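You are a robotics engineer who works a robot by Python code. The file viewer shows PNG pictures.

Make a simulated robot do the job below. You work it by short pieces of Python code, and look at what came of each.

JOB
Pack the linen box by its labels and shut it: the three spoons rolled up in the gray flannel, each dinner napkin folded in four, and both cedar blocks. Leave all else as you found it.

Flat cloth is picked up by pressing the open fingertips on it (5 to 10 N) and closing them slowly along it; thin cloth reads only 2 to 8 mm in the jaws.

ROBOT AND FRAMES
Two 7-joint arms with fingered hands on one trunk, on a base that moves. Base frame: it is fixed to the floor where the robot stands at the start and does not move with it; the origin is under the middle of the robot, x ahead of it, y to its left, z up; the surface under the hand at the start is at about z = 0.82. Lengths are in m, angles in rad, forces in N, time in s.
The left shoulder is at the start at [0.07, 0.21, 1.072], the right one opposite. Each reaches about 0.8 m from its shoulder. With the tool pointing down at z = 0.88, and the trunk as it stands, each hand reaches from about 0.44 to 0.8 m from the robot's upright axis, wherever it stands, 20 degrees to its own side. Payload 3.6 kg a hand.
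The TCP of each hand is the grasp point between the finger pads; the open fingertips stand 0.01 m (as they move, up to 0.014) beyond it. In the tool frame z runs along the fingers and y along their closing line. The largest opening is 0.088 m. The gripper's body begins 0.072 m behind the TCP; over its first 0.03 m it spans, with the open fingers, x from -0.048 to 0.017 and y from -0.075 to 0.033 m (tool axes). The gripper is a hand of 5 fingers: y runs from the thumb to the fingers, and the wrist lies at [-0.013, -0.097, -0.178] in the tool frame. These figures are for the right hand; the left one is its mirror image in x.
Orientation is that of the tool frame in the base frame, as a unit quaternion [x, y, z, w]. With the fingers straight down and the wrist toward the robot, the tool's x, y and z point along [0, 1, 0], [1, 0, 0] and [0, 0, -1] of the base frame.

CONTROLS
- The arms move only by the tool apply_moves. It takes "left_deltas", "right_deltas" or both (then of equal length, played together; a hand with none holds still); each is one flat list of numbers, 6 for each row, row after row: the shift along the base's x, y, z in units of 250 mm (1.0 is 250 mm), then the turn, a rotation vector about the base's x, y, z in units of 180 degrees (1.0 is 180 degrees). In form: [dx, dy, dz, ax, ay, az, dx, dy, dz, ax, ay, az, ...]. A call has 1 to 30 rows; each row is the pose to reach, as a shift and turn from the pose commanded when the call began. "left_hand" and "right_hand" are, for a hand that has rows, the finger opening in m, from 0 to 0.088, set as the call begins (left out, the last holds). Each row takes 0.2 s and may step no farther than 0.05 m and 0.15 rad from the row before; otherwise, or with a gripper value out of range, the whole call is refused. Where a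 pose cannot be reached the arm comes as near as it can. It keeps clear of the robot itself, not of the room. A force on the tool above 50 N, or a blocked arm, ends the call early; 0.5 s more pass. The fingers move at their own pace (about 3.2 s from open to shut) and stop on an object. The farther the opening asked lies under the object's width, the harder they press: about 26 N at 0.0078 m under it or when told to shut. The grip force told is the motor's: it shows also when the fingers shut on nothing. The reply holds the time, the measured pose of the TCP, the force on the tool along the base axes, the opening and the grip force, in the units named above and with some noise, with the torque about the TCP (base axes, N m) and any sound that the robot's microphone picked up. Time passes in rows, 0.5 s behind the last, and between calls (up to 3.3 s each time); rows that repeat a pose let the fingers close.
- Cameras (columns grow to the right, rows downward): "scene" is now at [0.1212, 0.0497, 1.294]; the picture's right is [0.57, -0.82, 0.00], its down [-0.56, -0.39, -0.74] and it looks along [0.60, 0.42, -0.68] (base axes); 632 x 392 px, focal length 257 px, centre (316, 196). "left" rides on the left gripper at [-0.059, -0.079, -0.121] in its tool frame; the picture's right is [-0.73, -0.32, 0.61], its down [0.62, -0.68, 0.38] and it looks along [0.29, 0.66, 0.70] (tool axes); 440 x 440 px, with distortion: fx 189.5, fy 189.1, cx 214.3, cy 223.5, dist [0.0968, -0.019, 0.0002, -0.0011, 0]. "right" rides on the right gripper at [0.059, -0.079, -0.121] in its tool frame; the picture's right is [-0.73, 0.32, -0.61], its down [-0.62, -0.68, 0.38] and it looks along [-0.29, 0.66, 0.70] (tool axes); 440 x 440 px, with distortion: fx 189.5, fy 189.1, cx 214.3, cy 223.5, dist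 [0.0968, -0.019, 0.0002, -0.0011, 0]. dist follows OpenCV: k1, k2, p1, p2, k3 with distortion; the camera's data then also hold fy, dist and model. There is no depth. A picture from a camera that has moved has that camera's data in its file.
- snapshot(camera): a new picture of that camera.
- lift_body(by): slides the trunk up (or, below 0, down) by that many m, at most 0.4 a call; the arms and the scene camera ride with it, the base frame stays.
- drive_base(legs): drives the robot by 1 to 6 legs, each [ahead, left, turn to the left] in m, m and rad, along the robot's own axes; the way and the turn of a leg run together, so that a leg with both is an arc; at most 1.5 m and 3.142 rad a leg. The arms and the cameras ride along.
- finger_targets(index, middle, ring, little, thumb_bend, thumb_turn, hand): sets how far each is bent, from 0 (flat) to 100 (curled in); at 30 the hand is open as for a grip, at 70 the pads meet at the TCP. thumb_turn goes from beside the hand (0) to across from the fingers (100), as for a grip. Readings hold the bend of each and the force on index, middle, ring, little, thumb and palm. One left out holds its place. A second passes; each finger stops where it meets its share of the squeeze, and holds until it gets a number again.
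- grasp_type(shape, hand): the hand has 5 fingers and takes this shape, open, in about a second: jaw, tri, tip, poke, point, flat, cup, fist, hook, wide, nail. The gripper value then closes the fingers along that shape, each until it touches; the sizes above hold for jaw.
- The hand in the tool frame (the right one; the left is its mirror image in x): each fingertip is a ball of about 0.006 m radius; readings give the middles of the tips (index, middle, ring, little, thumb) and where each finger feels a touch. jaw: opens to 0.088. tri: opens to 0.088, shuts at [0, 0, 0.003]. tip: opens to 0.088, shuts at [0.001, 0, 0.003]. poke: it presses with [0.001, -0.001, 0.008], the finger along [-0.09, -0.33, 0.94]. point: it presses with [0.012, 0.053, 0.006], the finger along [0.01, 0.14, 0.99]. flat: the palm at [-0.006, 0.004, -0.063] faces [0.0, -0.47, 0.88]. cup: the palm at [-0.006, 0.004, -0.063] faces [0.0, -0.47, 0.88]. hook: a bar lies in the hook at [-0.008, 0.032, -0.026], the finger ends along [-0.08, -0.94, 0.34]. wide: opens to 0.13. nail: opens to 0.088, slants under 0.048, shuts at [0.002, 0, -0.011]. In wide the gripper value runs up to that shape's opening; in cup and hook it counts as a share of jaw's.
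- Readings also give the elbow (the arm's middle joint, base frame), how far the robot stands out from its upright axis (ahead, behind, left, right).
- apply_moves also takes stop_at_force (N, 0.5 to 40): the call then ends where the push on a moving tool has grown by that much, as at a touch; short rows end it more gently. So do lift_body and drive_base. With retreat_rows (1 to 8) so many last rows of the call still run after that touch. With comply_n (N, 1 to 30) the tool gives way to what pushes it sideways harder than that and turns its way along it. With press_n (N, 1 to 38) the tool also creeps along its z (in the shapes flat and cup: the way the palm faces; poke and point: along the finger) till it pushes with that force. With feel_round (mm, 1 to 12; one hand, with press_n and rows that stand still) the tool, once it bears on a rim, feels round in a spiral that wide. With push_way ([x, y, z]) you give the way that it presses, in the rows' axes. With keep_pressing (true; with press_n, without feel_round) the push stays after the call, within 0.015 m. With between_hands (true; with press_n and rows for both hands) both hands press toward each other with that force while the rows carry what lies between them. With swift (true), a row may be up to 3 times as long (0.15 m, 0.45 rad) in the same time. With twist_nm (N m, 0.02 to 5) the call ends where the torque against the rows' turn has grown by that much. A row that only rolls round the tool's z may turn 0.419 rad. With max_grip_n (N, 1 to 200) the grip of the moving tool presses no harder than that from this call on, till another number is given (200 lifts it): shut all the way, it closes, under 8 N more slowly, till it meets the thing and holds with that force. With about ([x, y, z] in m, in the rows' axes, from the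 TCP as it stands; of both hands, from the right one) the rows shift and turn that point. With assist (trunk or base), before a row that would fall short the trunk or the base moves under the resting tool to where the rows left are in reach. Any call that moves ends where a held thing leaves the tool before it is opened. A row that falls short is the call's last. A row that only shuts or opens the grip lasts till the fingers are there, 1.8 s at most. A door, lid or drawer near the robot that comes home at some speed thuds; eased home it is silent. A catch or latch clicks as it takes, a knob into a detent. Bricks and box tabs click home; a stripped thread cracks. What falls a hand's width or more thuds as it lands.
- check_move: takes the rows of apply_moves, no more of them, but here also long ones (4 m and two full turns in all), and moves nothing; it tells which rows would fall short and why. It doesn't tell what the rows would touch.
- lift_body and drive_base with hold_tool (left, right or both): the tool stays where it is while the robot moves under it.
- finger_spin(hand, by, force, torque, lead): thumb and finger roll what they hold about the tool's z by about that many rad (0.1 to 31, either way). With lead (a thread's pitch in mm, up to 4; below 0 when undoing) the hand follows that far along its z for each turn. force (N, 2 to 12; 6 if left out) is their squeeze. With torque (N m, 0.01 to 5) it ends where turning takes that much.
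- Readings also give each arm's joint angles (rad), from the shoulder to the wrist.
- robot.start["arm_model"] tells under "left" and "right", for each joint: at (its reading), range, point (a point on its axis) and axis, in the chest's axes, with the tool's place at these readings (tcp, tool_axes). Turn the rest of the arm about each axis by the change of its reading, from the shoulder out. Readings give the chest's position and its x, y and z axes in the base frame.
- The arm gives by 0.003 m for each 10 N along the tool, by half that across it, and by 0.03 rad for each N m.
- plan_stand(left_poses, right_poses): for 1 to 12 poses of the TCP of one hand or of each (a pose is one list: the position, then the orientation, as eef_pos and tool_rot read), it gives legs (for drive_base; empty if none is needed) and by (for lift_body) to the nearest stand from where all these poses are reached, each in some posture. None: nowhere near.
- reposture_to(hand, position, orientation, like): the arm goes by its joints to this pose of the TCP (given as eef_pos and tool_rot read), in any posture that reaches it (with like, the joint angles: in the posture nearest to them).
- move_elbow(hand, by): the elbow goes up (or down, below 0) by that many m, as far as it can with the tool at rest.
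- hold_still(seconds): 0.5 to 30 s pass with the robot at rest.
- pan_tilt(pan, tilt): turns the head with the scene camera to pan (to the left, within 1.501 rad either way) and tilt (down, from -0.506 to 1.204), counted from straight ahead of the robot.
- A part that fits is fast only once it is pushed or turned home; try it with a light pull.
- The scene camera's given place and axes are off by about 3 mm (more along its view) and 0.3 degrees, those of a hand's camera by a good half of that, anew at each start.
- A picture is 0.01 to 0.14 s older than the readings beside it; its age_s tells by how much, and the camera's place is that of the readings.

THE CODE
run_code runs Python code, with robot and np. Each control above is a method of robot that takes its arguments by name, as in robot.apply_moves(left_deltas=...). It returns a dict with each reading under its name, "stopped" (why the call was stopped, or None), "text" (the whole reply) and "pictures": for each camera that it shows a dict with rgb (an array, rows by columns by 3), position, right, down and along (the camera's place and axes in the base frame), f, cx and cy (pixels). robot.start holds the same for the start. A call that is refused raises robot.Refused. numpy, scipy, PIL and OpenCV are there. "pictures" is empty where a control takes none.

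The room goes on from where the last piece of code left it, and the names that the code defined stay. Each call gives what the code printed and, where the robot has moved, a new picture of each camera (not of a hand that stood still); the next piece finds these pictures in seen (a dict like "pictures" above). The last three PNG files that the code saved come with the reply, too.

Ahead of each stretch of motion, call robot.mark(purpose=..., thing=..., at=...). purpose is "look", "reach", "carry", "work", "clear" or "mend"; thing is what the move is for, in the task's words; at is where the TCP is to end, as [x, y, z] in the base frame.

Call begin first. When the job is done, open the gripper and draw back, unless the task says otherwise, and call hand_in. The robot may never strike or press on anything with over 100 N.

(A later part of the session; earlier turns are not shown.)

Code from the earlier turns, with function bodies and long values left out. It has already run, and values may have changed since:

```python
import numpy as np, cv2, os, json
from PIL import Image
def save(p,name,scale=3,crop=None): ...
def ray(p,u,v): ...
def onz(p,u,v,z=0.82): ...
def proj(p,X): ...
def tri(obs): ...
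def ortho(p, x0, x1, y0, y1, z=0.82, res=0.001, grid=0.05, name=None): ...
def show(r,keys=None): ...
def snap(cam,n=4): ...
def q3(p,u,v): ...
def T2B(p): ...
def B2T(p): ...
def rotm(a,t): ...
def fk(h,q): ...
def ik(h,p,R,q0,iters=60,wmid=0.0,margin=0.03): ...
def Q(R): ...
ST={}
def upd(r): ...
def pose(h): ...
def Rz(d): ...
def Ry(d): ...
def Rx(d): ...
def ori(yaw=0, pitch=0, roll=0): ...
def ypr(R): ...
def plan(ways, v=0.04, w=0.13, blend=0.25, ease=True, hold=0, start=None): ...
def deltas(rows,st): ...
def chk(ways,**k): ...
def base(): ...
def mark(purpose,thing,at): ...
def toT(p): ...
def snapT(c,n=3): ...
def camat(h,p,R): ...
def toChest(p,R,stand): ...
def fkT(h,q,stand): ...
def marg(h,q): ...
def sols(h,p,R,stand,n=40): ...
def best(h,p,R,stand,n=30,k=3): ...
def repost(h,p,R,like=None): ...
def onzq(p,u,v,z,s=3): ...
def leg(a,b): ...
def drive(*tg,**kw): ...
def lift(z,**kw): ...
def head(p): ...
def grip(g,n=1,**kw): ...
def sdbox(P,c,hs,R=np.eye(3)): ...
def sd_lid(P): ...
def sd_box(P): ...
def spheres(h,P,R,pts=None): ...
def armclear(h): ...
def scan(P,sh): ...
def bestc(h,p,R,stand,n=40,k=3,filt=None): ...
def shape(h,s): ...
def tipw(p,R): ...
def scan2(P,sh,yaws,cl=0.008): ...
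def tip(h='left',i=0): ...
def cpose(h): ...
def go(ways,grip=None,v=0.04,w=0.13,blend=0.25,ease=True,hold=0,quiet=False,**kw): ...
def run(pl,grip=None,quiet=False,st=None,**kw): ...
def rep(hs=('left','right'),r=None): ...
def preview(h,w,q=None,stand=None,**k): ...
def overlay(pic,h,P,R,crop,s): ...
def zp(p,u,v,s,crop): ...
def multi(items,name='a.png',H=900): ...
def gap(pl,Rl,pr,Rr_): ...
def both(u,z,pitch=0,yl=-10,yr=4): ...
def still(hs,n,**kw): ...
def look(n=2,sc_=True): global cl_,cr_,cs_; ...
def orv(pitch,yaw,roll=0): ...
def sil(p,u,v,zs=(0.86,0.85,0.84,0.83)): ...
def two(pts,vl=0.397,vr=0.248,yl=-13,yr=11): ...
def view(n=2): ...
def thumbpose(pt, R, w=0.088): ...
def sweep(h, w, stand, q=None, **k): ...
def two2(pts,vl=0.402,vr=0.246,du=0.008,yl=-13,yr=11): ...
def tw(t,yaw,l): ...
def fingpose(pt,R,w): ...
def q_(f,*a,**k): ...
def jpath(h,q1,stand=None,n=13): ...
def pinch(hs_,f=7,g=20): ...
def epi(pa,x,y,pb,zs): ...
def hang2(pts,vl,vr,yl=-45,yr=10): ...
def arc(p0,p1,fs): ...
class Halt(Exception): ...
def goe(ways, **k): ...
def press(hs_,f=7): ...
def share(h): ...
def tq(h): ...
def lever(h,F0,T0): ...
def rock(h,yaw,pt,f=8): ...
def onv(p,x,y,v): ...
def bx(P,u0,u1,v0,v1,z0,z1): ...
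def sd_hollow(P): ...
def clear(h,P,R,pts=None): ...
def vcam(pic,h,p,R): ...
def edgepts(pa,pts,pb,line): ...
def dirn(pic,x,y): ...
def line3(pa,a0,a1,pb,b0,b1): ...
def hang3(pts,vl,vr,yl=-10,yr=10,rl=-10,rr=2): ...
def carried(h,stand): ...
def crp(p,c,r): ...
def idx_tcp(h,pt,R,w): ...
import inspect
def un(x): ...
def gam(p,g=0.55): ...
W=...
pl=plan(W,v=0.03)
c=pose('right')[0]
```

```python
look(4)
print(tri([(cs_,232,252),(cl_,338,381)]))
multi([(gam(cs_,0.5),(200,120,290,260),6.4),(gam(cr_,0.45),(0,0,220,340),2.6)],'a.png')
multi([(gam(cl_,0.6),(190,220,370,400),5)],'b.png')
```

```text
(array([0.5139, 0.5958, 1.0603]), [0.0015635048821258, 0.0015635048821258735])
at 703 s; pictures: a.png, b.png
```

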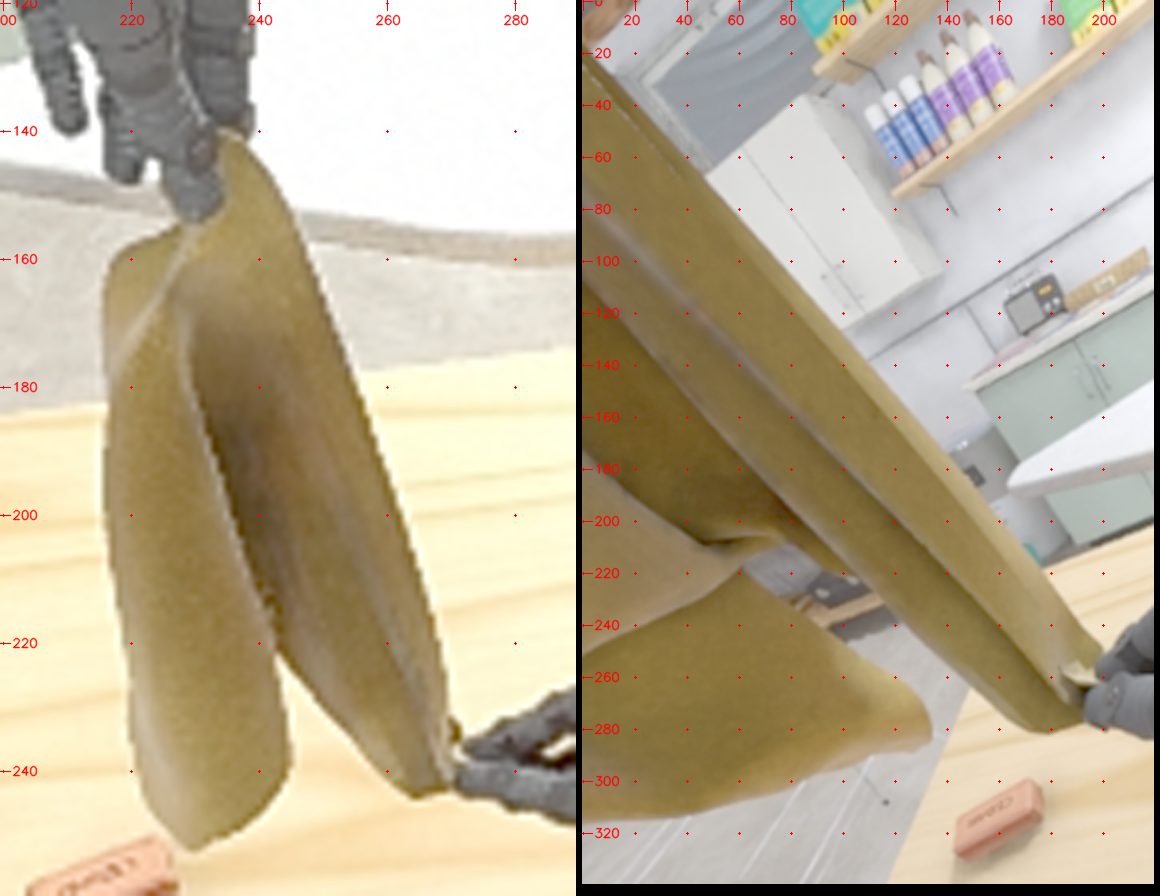

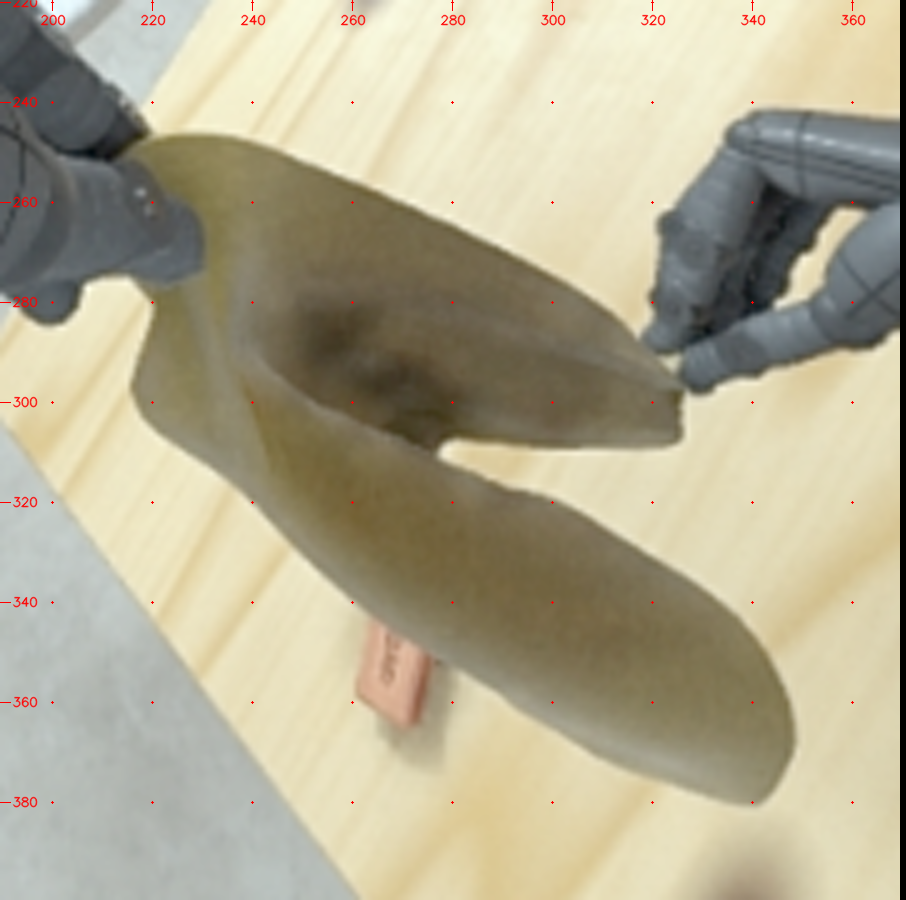

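```python
p,R=pose('right')
tg=p+np.array([0,0,0.008])
mark('mend','yellow dinner napkin',tg)
r=run({'right':[(tg,R)]*5},grip={'right':0.045})
r=still(1.5)
look(3)
multi([(gam(cs_,0.5),(190,120,310,290),5),(gam(cr_,0.45),(0,60,260,400),2.5)],'a.png')
multi([(gam(cl_,0.6),(190,220,390,420),4.4)],'b.png')
```

```text
t 704.1 stopped None 
right [0.5774 0.5114 0.9945] ypr [-18.2   0.2  67.7] F [1.  1.7 2.2] w 0.0451 gf 0.1 ff [0.1, 0.0, 0.1, 0.1, 0.1, 0.0] q [0.69, 0.73, -1.41, 2.07, -0.42, -0.78, 2.7] el [0.34 0.1  1.09]
Traceback (most recent call last):
  File "code282", line 5, in <module>
    r=still(1.5)
TypeError: still() missing 1 required positional argument: 'n'
at 704 s; pictures: scene, right
```

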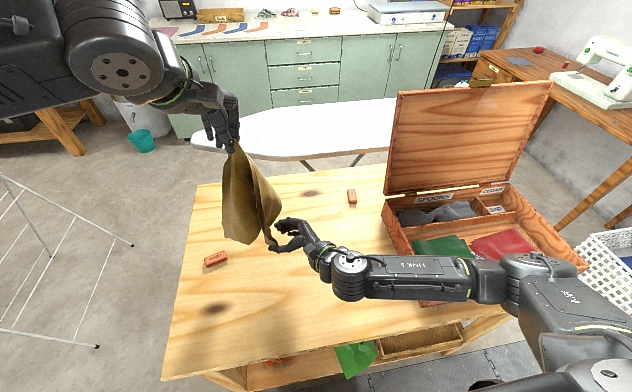

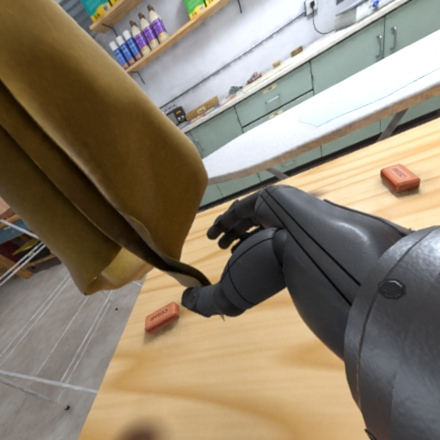

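```python
look(4)
multi([(gam(cs_,0.5),(200,120,320,270),5.6),(gam(cr_,0.45),(30,80,270,340),3)],'a.png')
multi([(gam(cl_,0.6),(190,200,400,410),4.4)],'b.png')
```

```text
at 709 s; pictures: a.png, b.png
```

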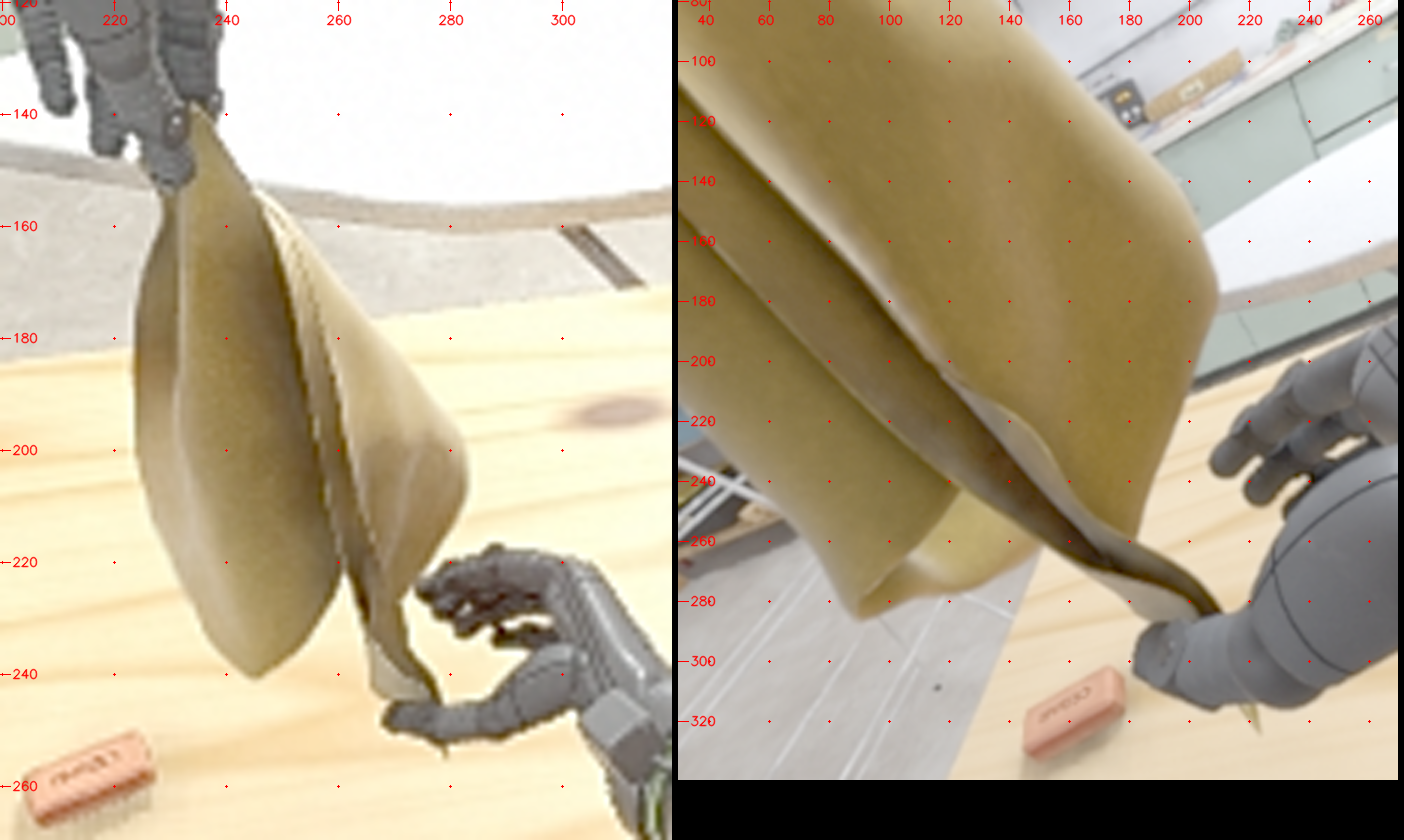

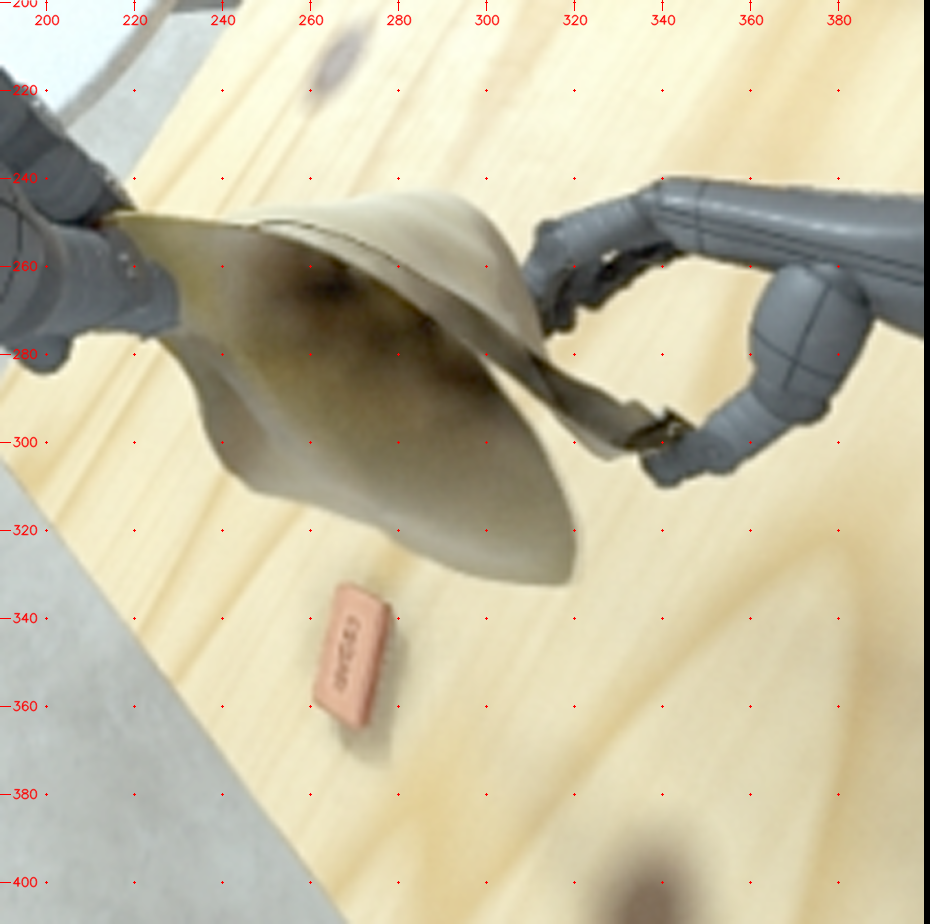

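```python
pL=pose('left')[0]
for nm,ob in dict(lobe=[(cs_,245,241),(cl_,318,331),(cr_,90,285)],bulge=[(cs_,283,205),(cl_,288,243),(cr_,210,178)],C=[(cs_,279,254),(cr_,223,324)],meet=[(cs_,245,153),(cl_,248,249)],kink=[(cs_,224,180),(cl_,243,308)]).items():
    X,e=tri(ob);print(nm,X.round(3),np.round(e,4),'dist',np.linalg.norm(X-pL).round(3))
vc=vcam(cl_,'left',np.array([0.5403,0.6116,1.1651]),ori(-10,-0.1,-9.9))
X,e=tri([(cs_,232.3,288),(vc,289,331)]);print('spread tip',X,e,np.linalg.norm(X-[0.5403,0.6116,1.1651]),np.linalg.norm(X-[0.5396,0.3665,1.1655]))
X,e=tri([(cs_,207,226),(vc,239,284)]);print('spread kink',X,e)
print(cs_['position'])
```

```text
lobe [0.55  0.574 1.035] [0.0016 0.0034 0.0028] dist 0.21
bulge [0.642 0.488 1.035] [0.0047 0.0092 0.0067] dist 0.219
C [0.543 0.511 0.97 ] [0.0031 0.0031] dist 0.278
meet [0.58  0.534 1.238] [0.0013 0.0013] dist 0.024
kink [0.588 0.583 1.178] [0.0001 0.0001] dist 0.07
spread tip [0.5185 0.6309 0.8985] [0.0008430731478663623, 0.0008430731478663545] 0.2682077526117058 0.3763971526932832
spread kink [0.5286 0.6178 1.1323] [0.0023645820633127995, 0.0023645820633125883]
[0.2389 0.4812 1.4935]
at 709 s; pictures: none, as the robot has not moved
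```

```python
look(6)
def enh(p,lo=0,hi=160,g=0.8):
    q=dict(p);q['rgb']=(255*np.clip((p['rgb'].astype(float)-lo)/(hi-lo),0,1)**g).astype(np.uint8);return q
multi([(enh(cr_),(70,180,240,335),7.5)],'a.png')
multi([(enh(cr_),(0,0,220,220),3),(enh(cl_,20,200),(280,255,360,320),8)],'b.png')
for P in [(0.62,0.56,0.97),(0.6,0.55,0.97),(0.58,0.53,0.97)]:
    print(P,[proj(c_,np.array([P]))[0].round(0).tolist() for c_ in (cs_,cl_,cr_)])
print(cr_['position'],cl_['position'],[tip('right',i).round(3) for i in range(5)])
```

```text
(0.62, 0.56, 0.97) [[257.0, 231.0], [291.0, 298.0], [183.0, 257.0]]
(0.6, 0.55, 0.97) [[261.0, 237.0], [304.0, 300.0], [188.0, 269.0]]
(0.58, 0.53, 0.97) [[270.0, 243.0], [322.0, 298.0], [203.0, 281.0]]
[0.4751 0.4511 1.096 ] [0.5005 0.5355 1.3624] [array([0.607, 0.507, 0.998]), array([0.605, 0.502, 0.984]), array([0.603, 0.493, 0.973]), array([0.599, 0.479, 0.965]), array([0.549, 0.523, 0.993])]
at 710 s; pictures: a.png, b.png
```

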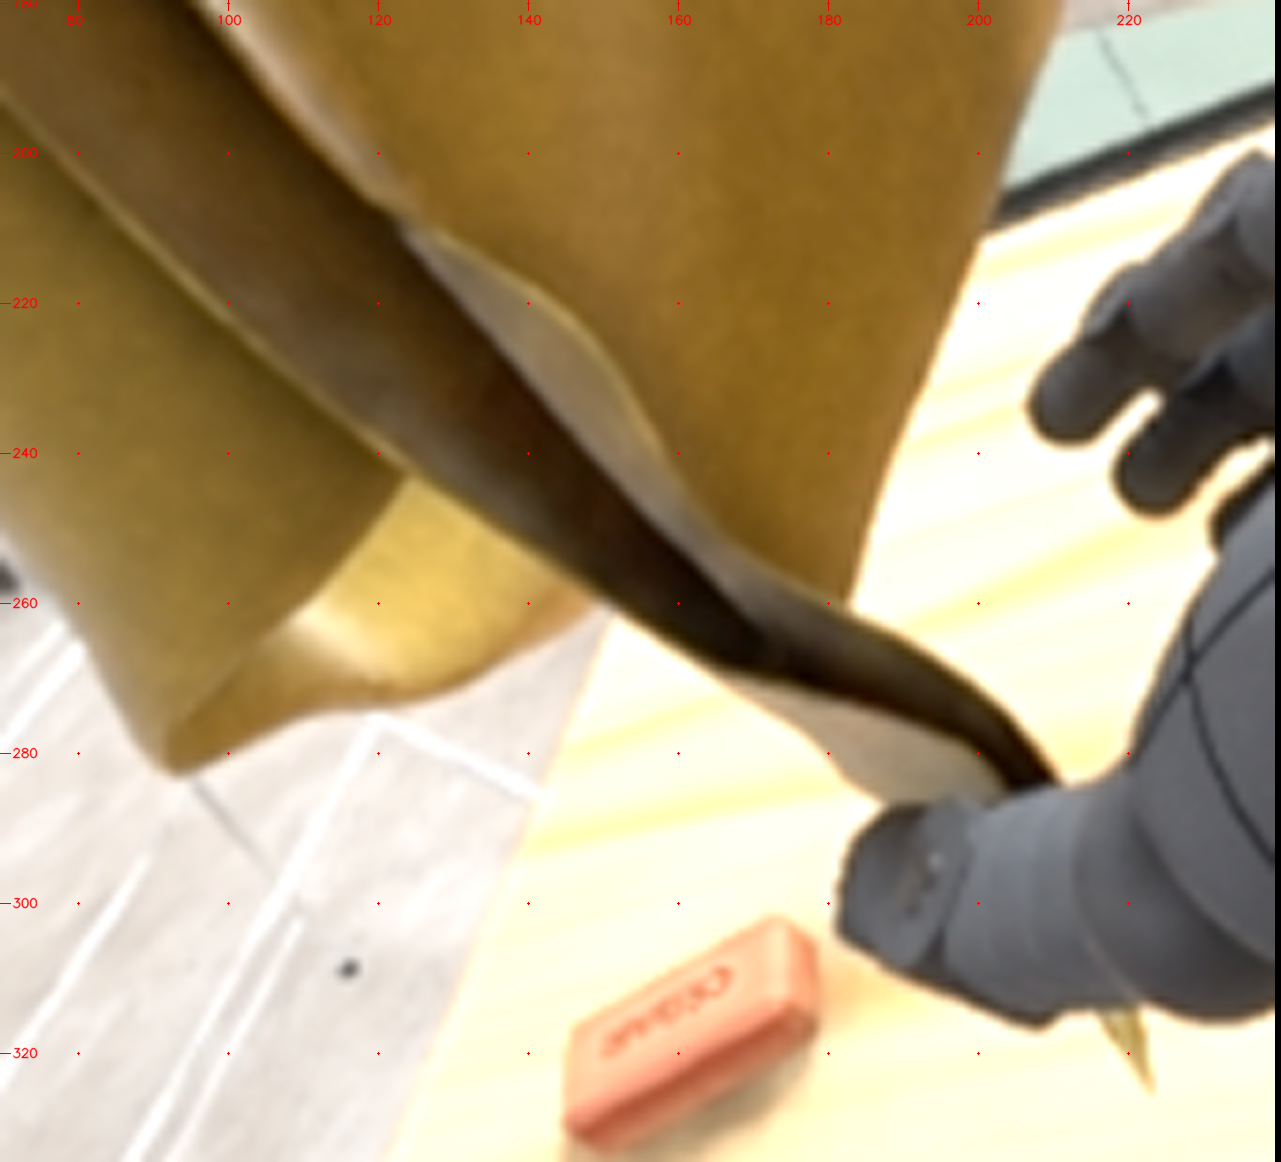

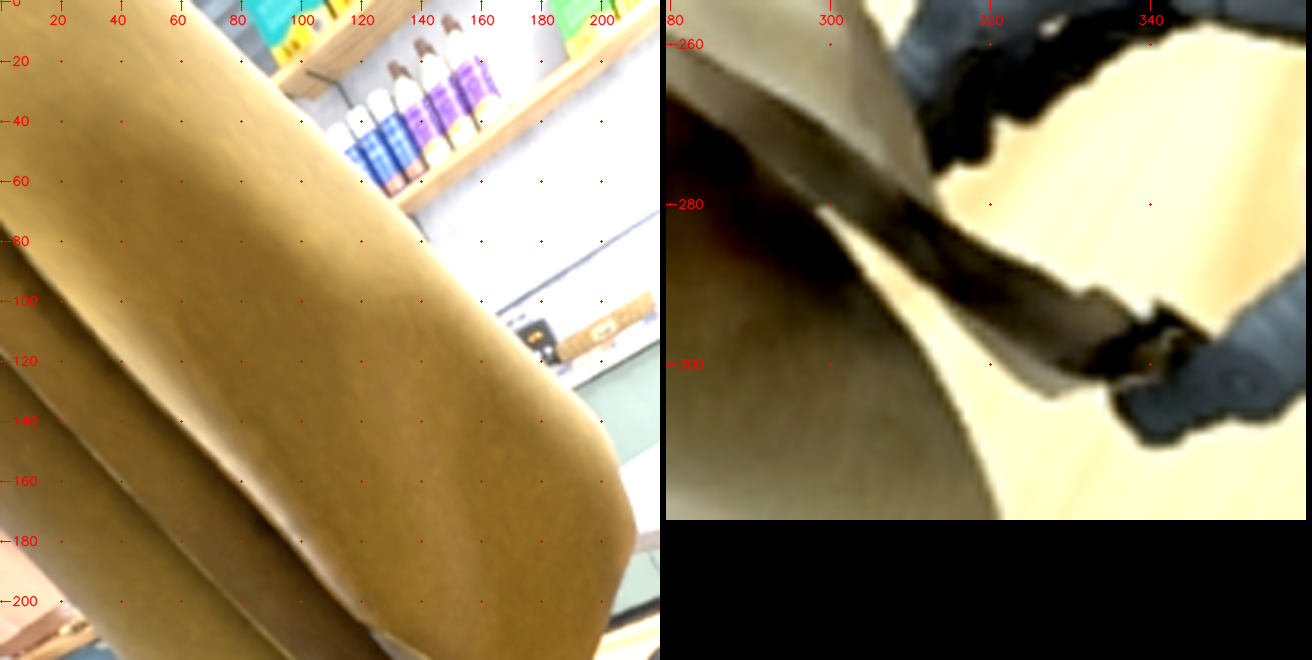

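```python
p,R=pose('right')
tg=p+np.array([-0.03,-0.055,-0.035])
W={'right':[(p+np.array([-0.012,-0.02,-0.008]),R),(tg,ori(-18,0,70))]}
chk(W)
mark('mend','yellow dinner napkin',tg)
r=goe(W,v=0.025)
r=robot.hold_still(seconds=1.5);upd(r)
look(4)
multi([(gam(cs_,0.5),(200,120,320,280),5.4),(enh(cr_,0,200),(30,40,270,340),3)],'a.png')
multi([(gam(cl_,0.6),(190,200,400,410),4)],'b.png')
```

```text
every row is in reach
right fingertips at the last pose, as now bent (base frame): [[0.522, 0.514, 0.963], [0.521, 0.51, 0.949], [0.519, 0.502, 0.938], [0.518, 0.489, 0.929], [0.464, 0.525, 0.959]]
t 711.7 stopped None 
right [0.5474 0.4555 0.9596] ypr [-18.3   0.5  70.1] F [0.9 1.8 3. ] w 0.0452 gf 0.1 ff [0.0, 0.0, 0.0, 0.0, 0.0, 0.0] q [0.3, 0.85, -1.12, 2.08, -0.65, -0.54, 2.74] el [0.26 0.07 1.07]
at 714 s; pictures: scene, right, a.png, b.png
```

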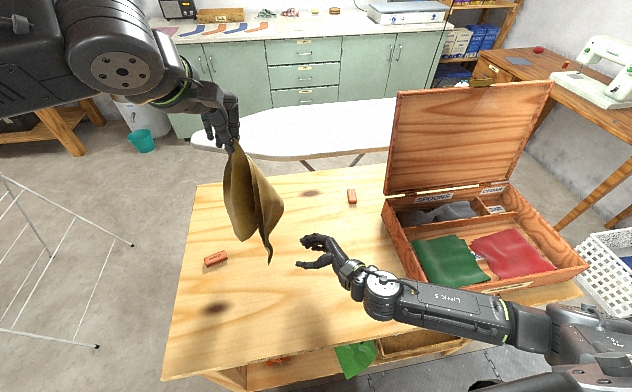

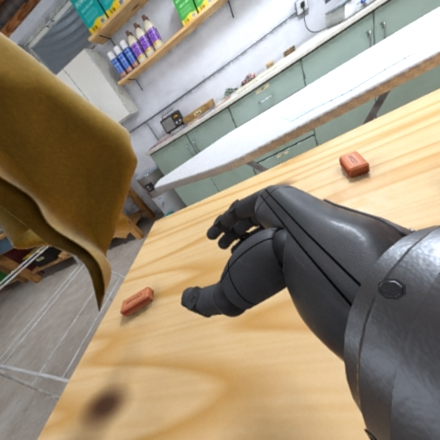

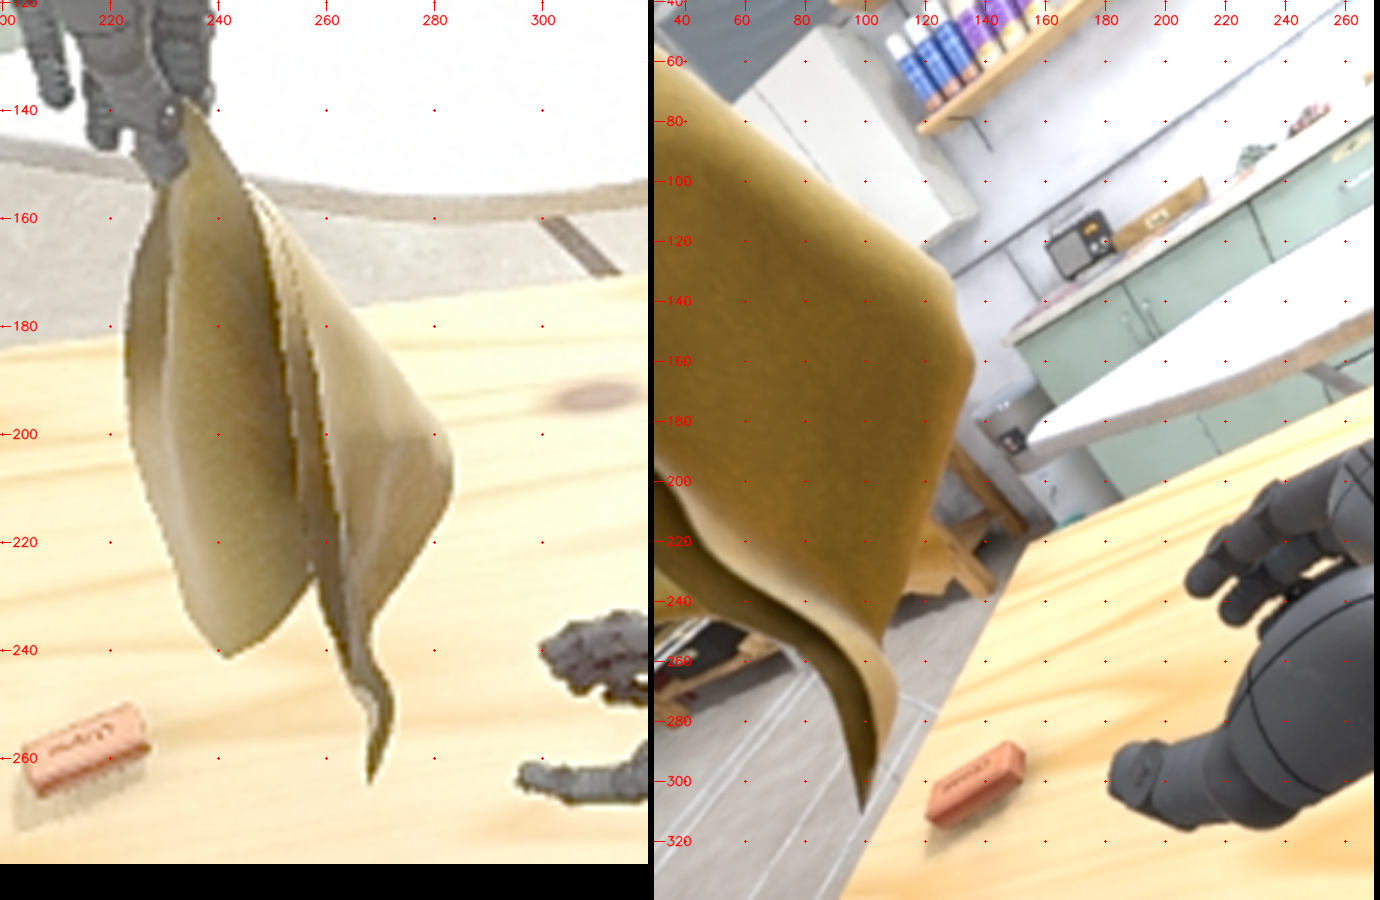

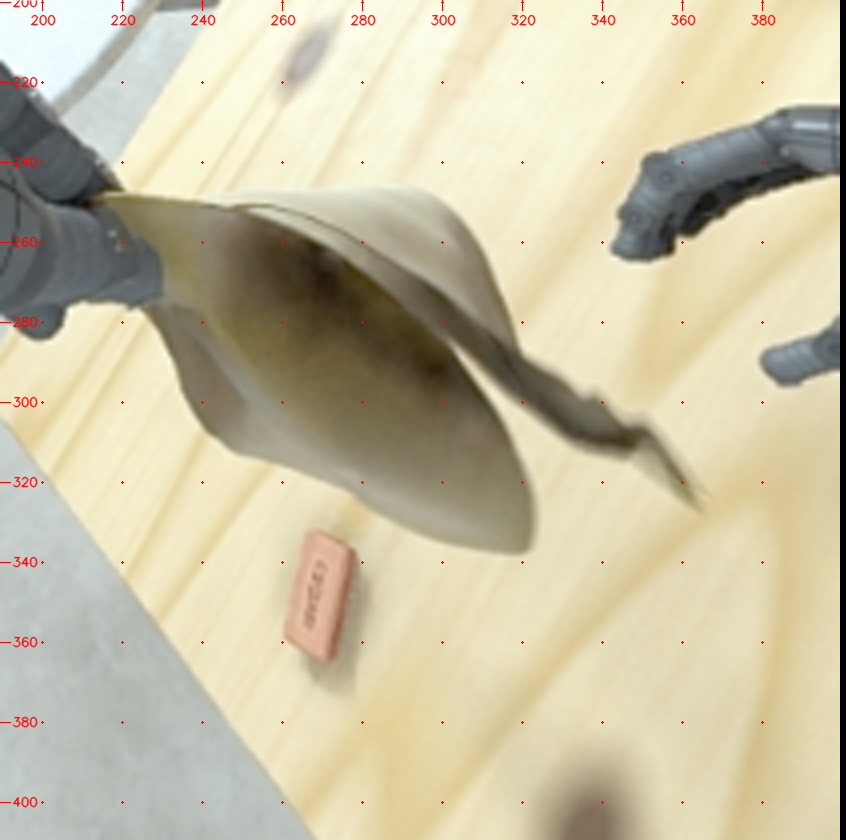

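```python
multi([(enh(cr_,0,200),(0,150,130,320),5.4),(gam(cs_,0.5),(212,125,262,200),12)],'a.png')
print(ST['left_finger bends'] if 'left_finger bends' in ST else list(ST.keys()))
```

```text
['stopped', 'clock', 'left_eef_pos', 'left_tool_rot', 'left_ft_force', 'left_wrist_torque', 'left_grip_width', 'left_finger_force', 'left_shape', 'left_bend', 'left_finger forces', 'left_fingertips', 'left_joint angles', 'left_elbow', 'right_eef_pos', 'right_tool_rot', 'right_ft_force', 'right_wrist_torque', 'right_grip_width', 'right_finger_force', 'right_shape', 'right_bend', 'right_finger forces', 'right_fingertips', 'right_joint angles', 'right_elbow', 'trunk travel left (down, up)', 'robot x, y, heading', 'stands out', 'chest position', 'chest axes', 'head pan, tilt', "left joints allow a turn about the tool's z of", 'left_mean force', 'right_mean force', 'left_touch', 'stopped in row 6 (left hand)', 'left hand out of reach, approached as far as the arm can', "right joints allow a turn about the tool's z of", 'right_touch', 'right hand out of reach, approached as far as the arm can', 'stopped in row 3 (left hand)', 'stopped in row 4 (right hand)']
at 714 s; pictures: a.png
```

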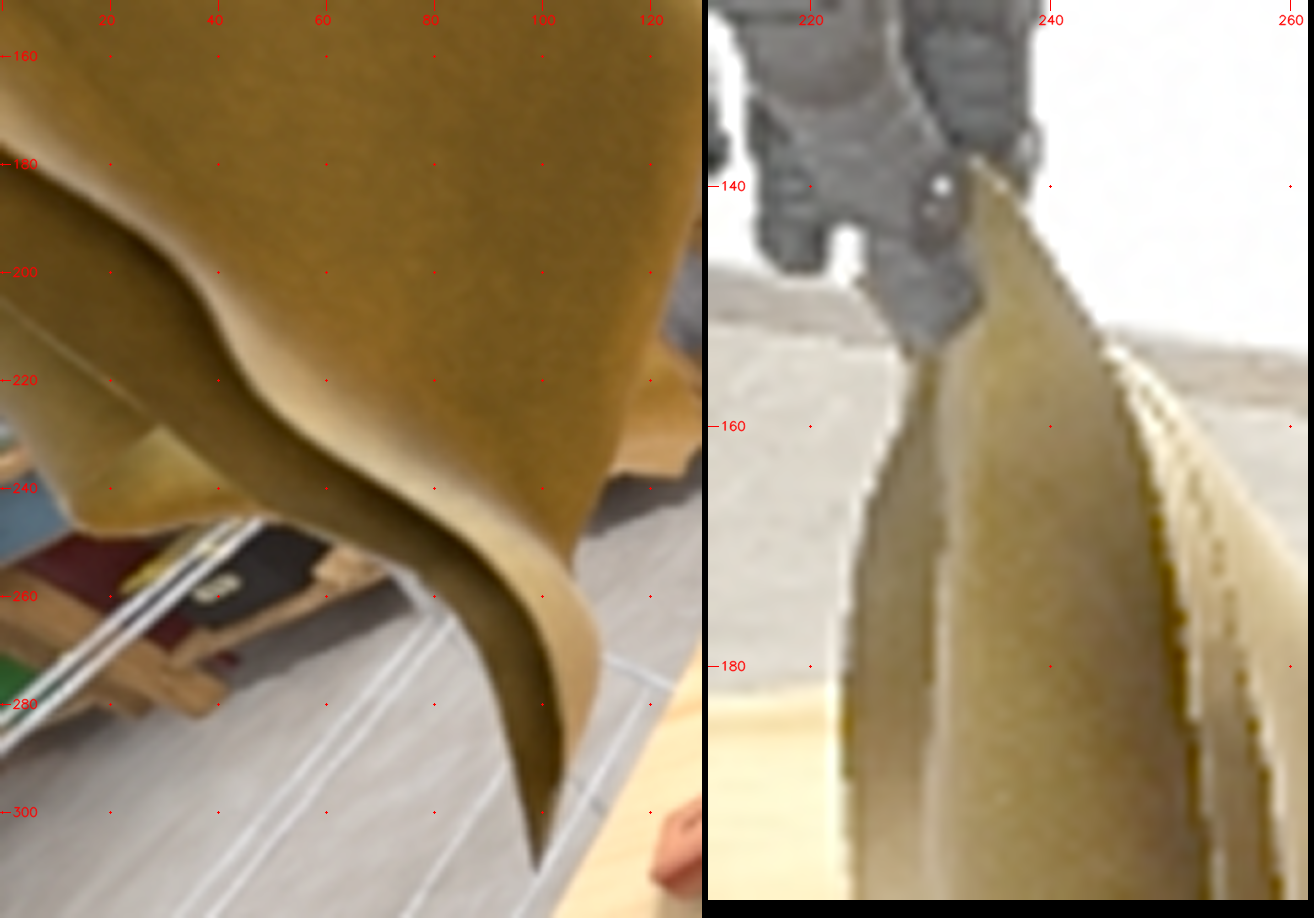

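```python
WL=[((0.555,0.47,1.15),ori(-48,-3,-2)),((0.535,0.44,1.07),ori(-62,-8,0)),((0.535,0.465,1.005),ori(-64,-15,0)),((0.543,0.525,0.94),ori(-62,-24,0)),((0.552,0.595,0.885),ori(-60,-31,0)),((0.558,0.645,0.858),ori(-58,-35,0))]
WR=[((0.53,0.37,0.965),ori(-5,0,55)),((0.515,0.31,0.985),ori(15,0,38)),((0.51,0.30,1.0),ori(35,0,22)),((0.515,0.33,1.0),ori(52,0,10)),((0.52,0.38,0.985),ori(65,0,3)),((0.528,0.44,0.955),ori(72,0,0))]
W={'left':WL,'right':WR}
chk(W,v=0.03)
pl=plan(W,v=0.03)
print([round(float(gap(a[0],a[1],b[0],b[1])),3) for a,b in zip(pl['left'],pl['right'])])
for h in W: print(sweep(h,[pose(h)]+W[h]+([((0.54,0.54,0.83),ori(72,0,0))] if h=='right' else []),base()))
C,rad=spheres('left',np.array(WL[-1][0]),WL[-1][1]);print('lowest',(C[:,2]-rad).min(), 'to block2',(np.linalg.norm(C-[0.64,0.697,0.831],axis=1)-rad).min())
print(gap(WL[-1][0],WL[-1][1],(0.54,0.54,0.83),ori(72,0,0)))
```

```text
every row is in reach
left fingertips at the last pose, as now bent (base frame): [[0.485, 0.697, 0.858], [0.492, 0.706, 0.857], [0.498, 0.719, 0.857], [0.505, 0.729, 0.867], [0.481, 0.705, 0.852]]
right fingertips at the last pose, as now bent (base frame): [[0.476, 0.527, 0.952], [0.49, 0.524, 0.952], [0.503, 0.521, 0.955], [0.516, 0.52, 0.966], [0.469, 0.468, 0.952]]
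[0.243, 0.225, 0.208, 0.19, 0.174, 0.157, 0.138, 0.124, 0.115, 0.112, 0.111, 0.115, 0.124, 0.135, 0.146, 0.155, 0.165, 0.172, 0.173, 0.17, 0.168]
(np.float64(0.0001), np.float64(0.21), np.float64(0.287), array([ 0.67,  0.99, -1.48,  1.6 ,  0.3 ,  0.37,  0.58]))
(np.float64(0.0001), np.float64(0.03), np.float64(0.108), array([ 1.32,  0.3 , -2.15,  1.55,  0.94, -0.31,  0.47]))
lowest 0.8362341655275749 to block2 0.0862994078998703
0.04281165805806943
at 714 s; pictures: scene
```

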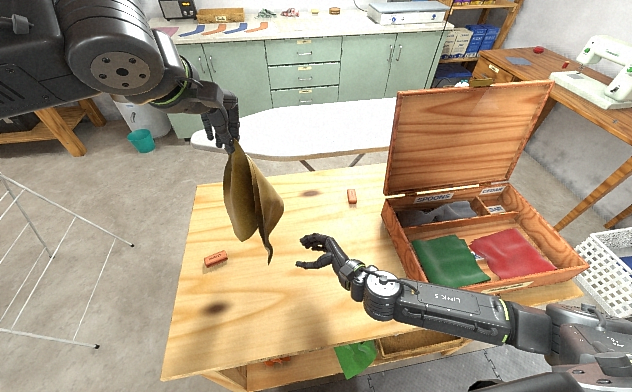

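```python
WL=[((0.56,0.485,1.16),ori(-48,-2,-2)),((0.535,0.44,1.07),ori(-62,-5,0)),((0.535,0.465,1.005),ori(-64,-9,0)),((0.543,0.525,0.94),ori(-62,-13,0)),((0.552,0.595,0.885),ori(-60,-16,0)),((0.558,0.645,0.855),ori(-58,-18,0))]
WR=[((0.52,0.34,0.975),ori(-5,0,55)),((0.51,0.28,1.0),ori(15,0,38)),((0.51,0.28,1.01),ori(35,0,22)),((0.515,0.31,1.005),ori(52,0,10)),((0.52,0.36,0.99),ori(65,0,3)),((0.528,0.42,0.96),ori(72,0,0))]
W={'left':WL,'right':WR}
t=chk(W,v=0.03)
for h in W: print(sweep(h,[pose(h)]+W[h],base()))
if 'every row' in t:
    mark('mend','yellow dinner napkin',WL[-1][0])
    r=go(W,v=0.03)
    look(3)
    c=(0.54,0.54,0.83)
    multi([(gam(cs_,0.7),crp(cs_,c,80),4.5),(gam(cr_,0.7),(90,100,380,400),2.3)],'a.png')
    multi([(gam(cl_,0.7),(130,100,430,400),3)],'b.png')
```

```text
every row is in reach
left fingertips at the last pose, as now bent (base frame): [[0.484, 0.697, 0.853], [0.491, 0.706, 0.852], [0.498, 0.719, 0.855], [0.506, 0.727, 0.865], [0.479, 0.707, 0.85]]
right fingertips at the last pose, as now bent (base frame): [[0.478, 0.507, 0.957], [0.493, 0.504, 0.957], [0.505, 0.501, 0.96], [0.519, 0.5, 0.971], [0.471, 0.448, 0.957]]
(np.float64(0.0001), np.float64(0.21), np.float64(0.285), array([ 1.15,  0.96, -1.98,  1.72,  0.63,  0.08,  0.47]))
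(np.float64(0.0003), np.float64(0.03), np.float64(0.106), array([ 1.77,  0.71, -2.31,  2.03,  1.32, -0.32,  0.15]))
t 720.4 stopped None 
left [0.558  0.644  0.8552] ypr [-57.9 -18.    0.2] F [0.4 0.5 0.4] w 0.0 gf 12.1 ff [0.0, 0.0, 0.1, 0.1, 0.0, 0.0] q [1.1, 0.97, -1.93, 1.74, 0.61, 0.05, 0.46] el [0.34 0.94 1.18]
right [0.5282 0.4192 0.9604] ypr [72.  -0.3  0. ] F [0.4 0.1 0.1] w 0.0452 gf 0.1 ff [0.1, 0.0, 0.0, 0.0, 0.0, 0.0] q [0.71, 0.81, -1.03, 2.05, 1.15, -1.05, -0.23] el [0.34 0.08 1.11]
at 720 s; pictures: scene, right, left, a.png, b.png
```

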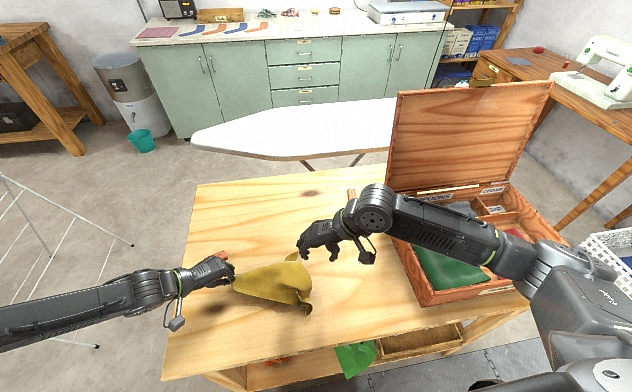

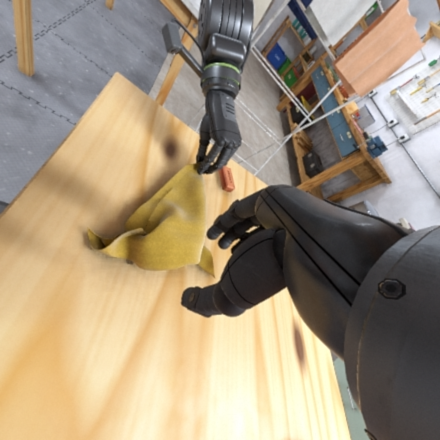

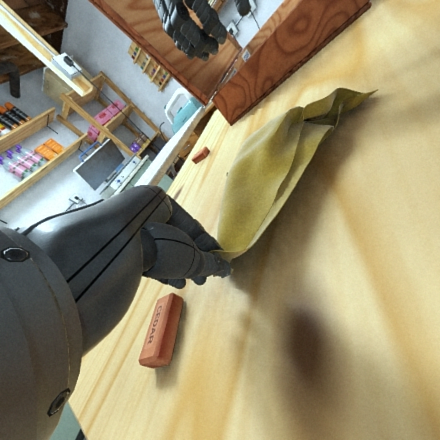

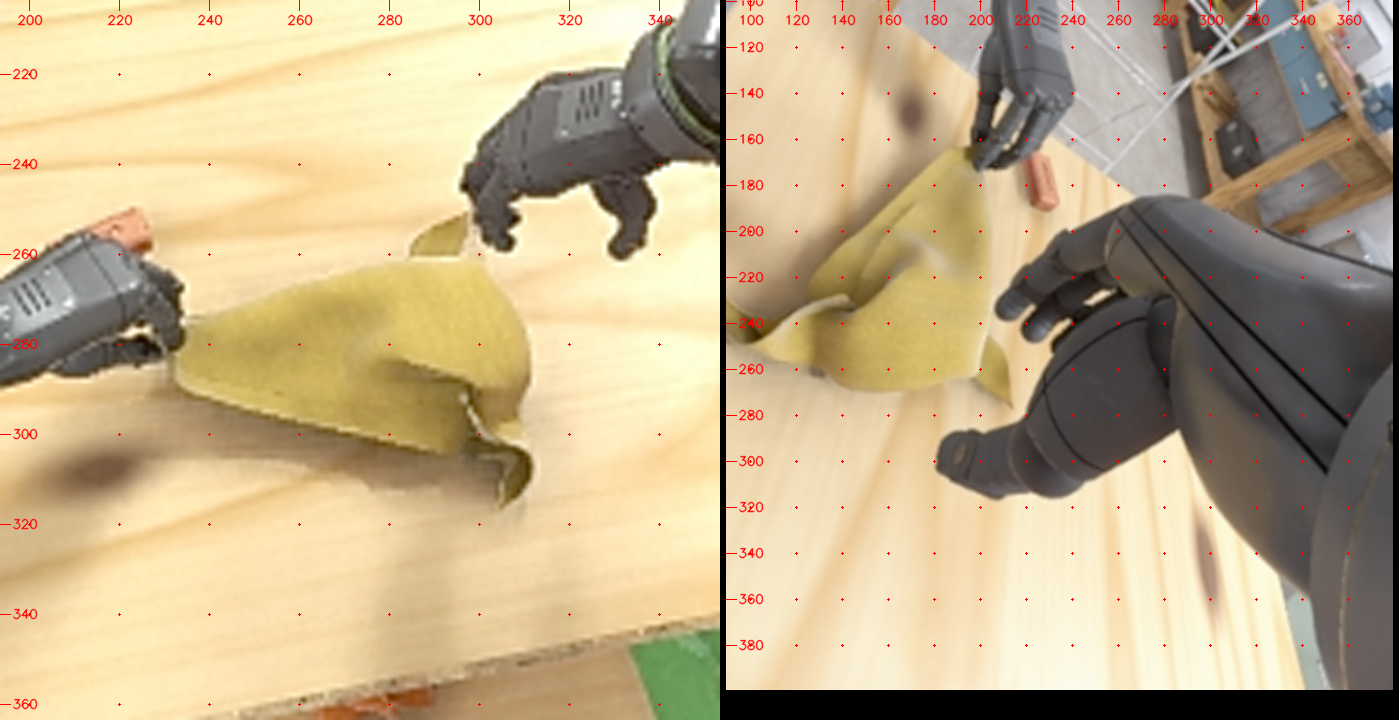

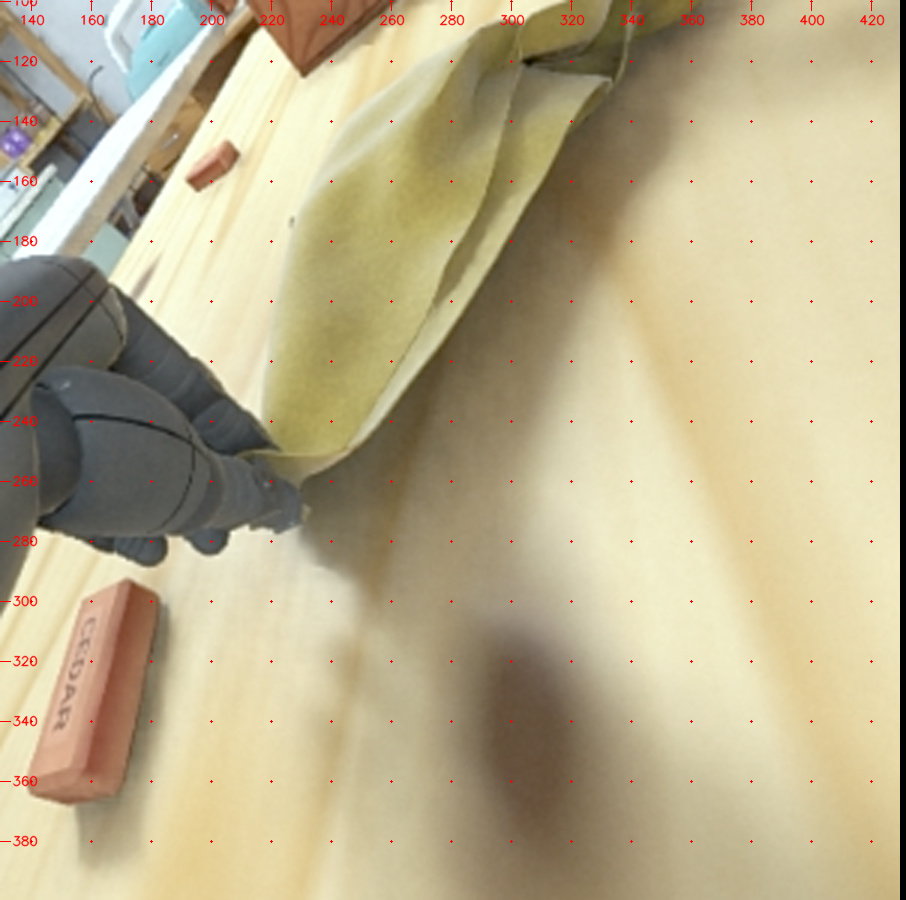

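```python
look(8)
multi([(cr_,(150,140,230,220),8),(cs_,(220,255,280,305),11)],'a.png')
multi([(cl_,(200,80,380,280),5)],'b.png')
```

```text
at 720 s; pictures: a.png, b.png
```

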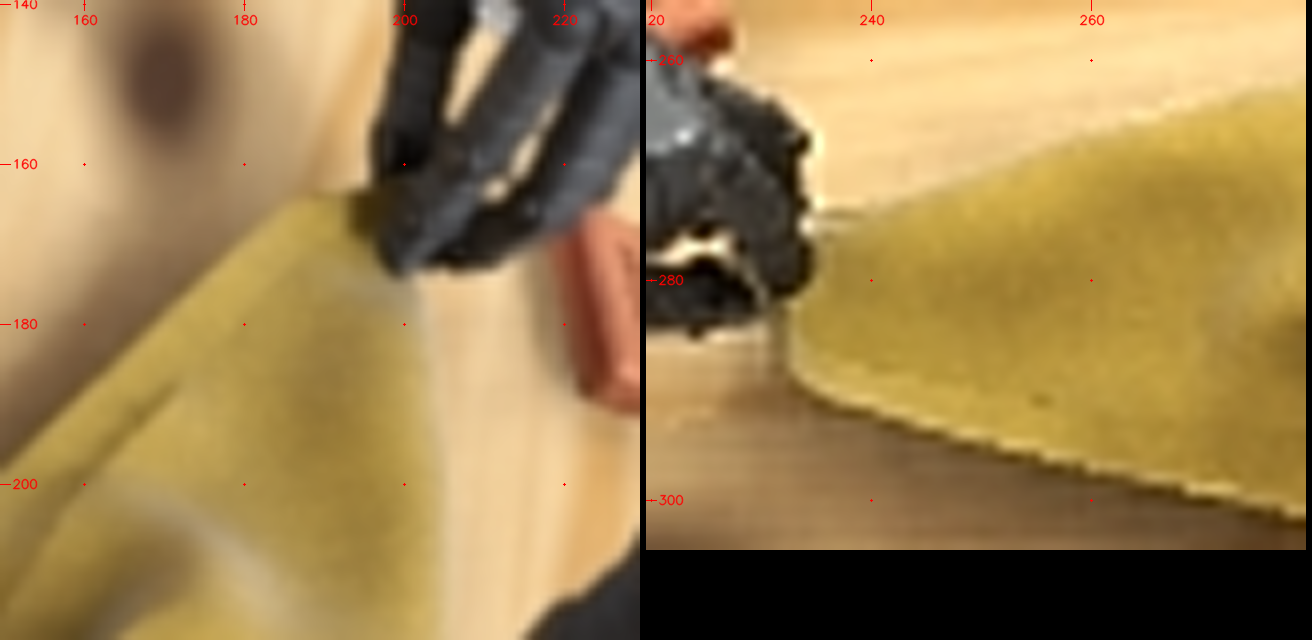

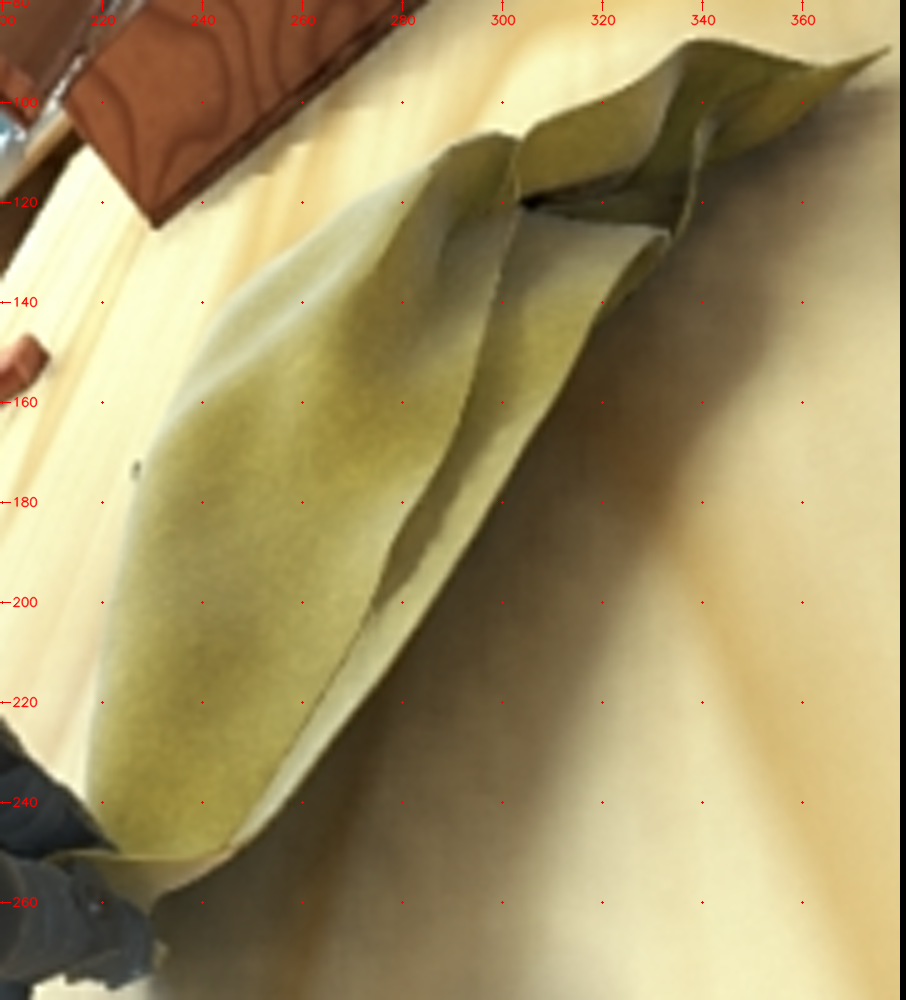

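```python
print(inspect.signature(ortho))
for nm,ob in dict(fold=[(cs_,301,262),(cr_,198,263)],valley=[(cs_,277,282),(cr_,168,206)],e1=[(cs_,297,290),(cl_,304,120),(cr_,143,229)],tipC=[(cs_,305,316),(cl_,377,89),(cr_,87,229)],tipA=[(cs_,297,251),(cr_,213,277)]).items():
    X,e=tri(ob);print(nm,X.round(3),np.round(e,4))
a=ortho(cs_,0.40,0.70,0.33,0.70,z=0.84);b=ortho(cr_,0.40,0.70,0.33,0.70,z=0.84)
print(type(a))
Image.fromarray(np.hstack([np.array(a),np.array(b)])).save('a.png')
```

```text
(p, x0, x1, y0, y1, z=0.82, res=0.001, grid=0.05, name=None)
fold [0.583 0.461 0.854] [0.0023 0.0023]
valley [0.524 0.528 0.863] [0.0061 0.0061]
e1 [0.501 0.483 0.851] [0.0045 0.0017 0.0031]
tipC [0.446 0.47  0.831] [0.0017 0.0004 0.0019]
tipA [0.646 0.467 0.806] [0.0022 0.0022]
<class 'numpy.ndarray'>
at 720 s; pictures: a.png
```

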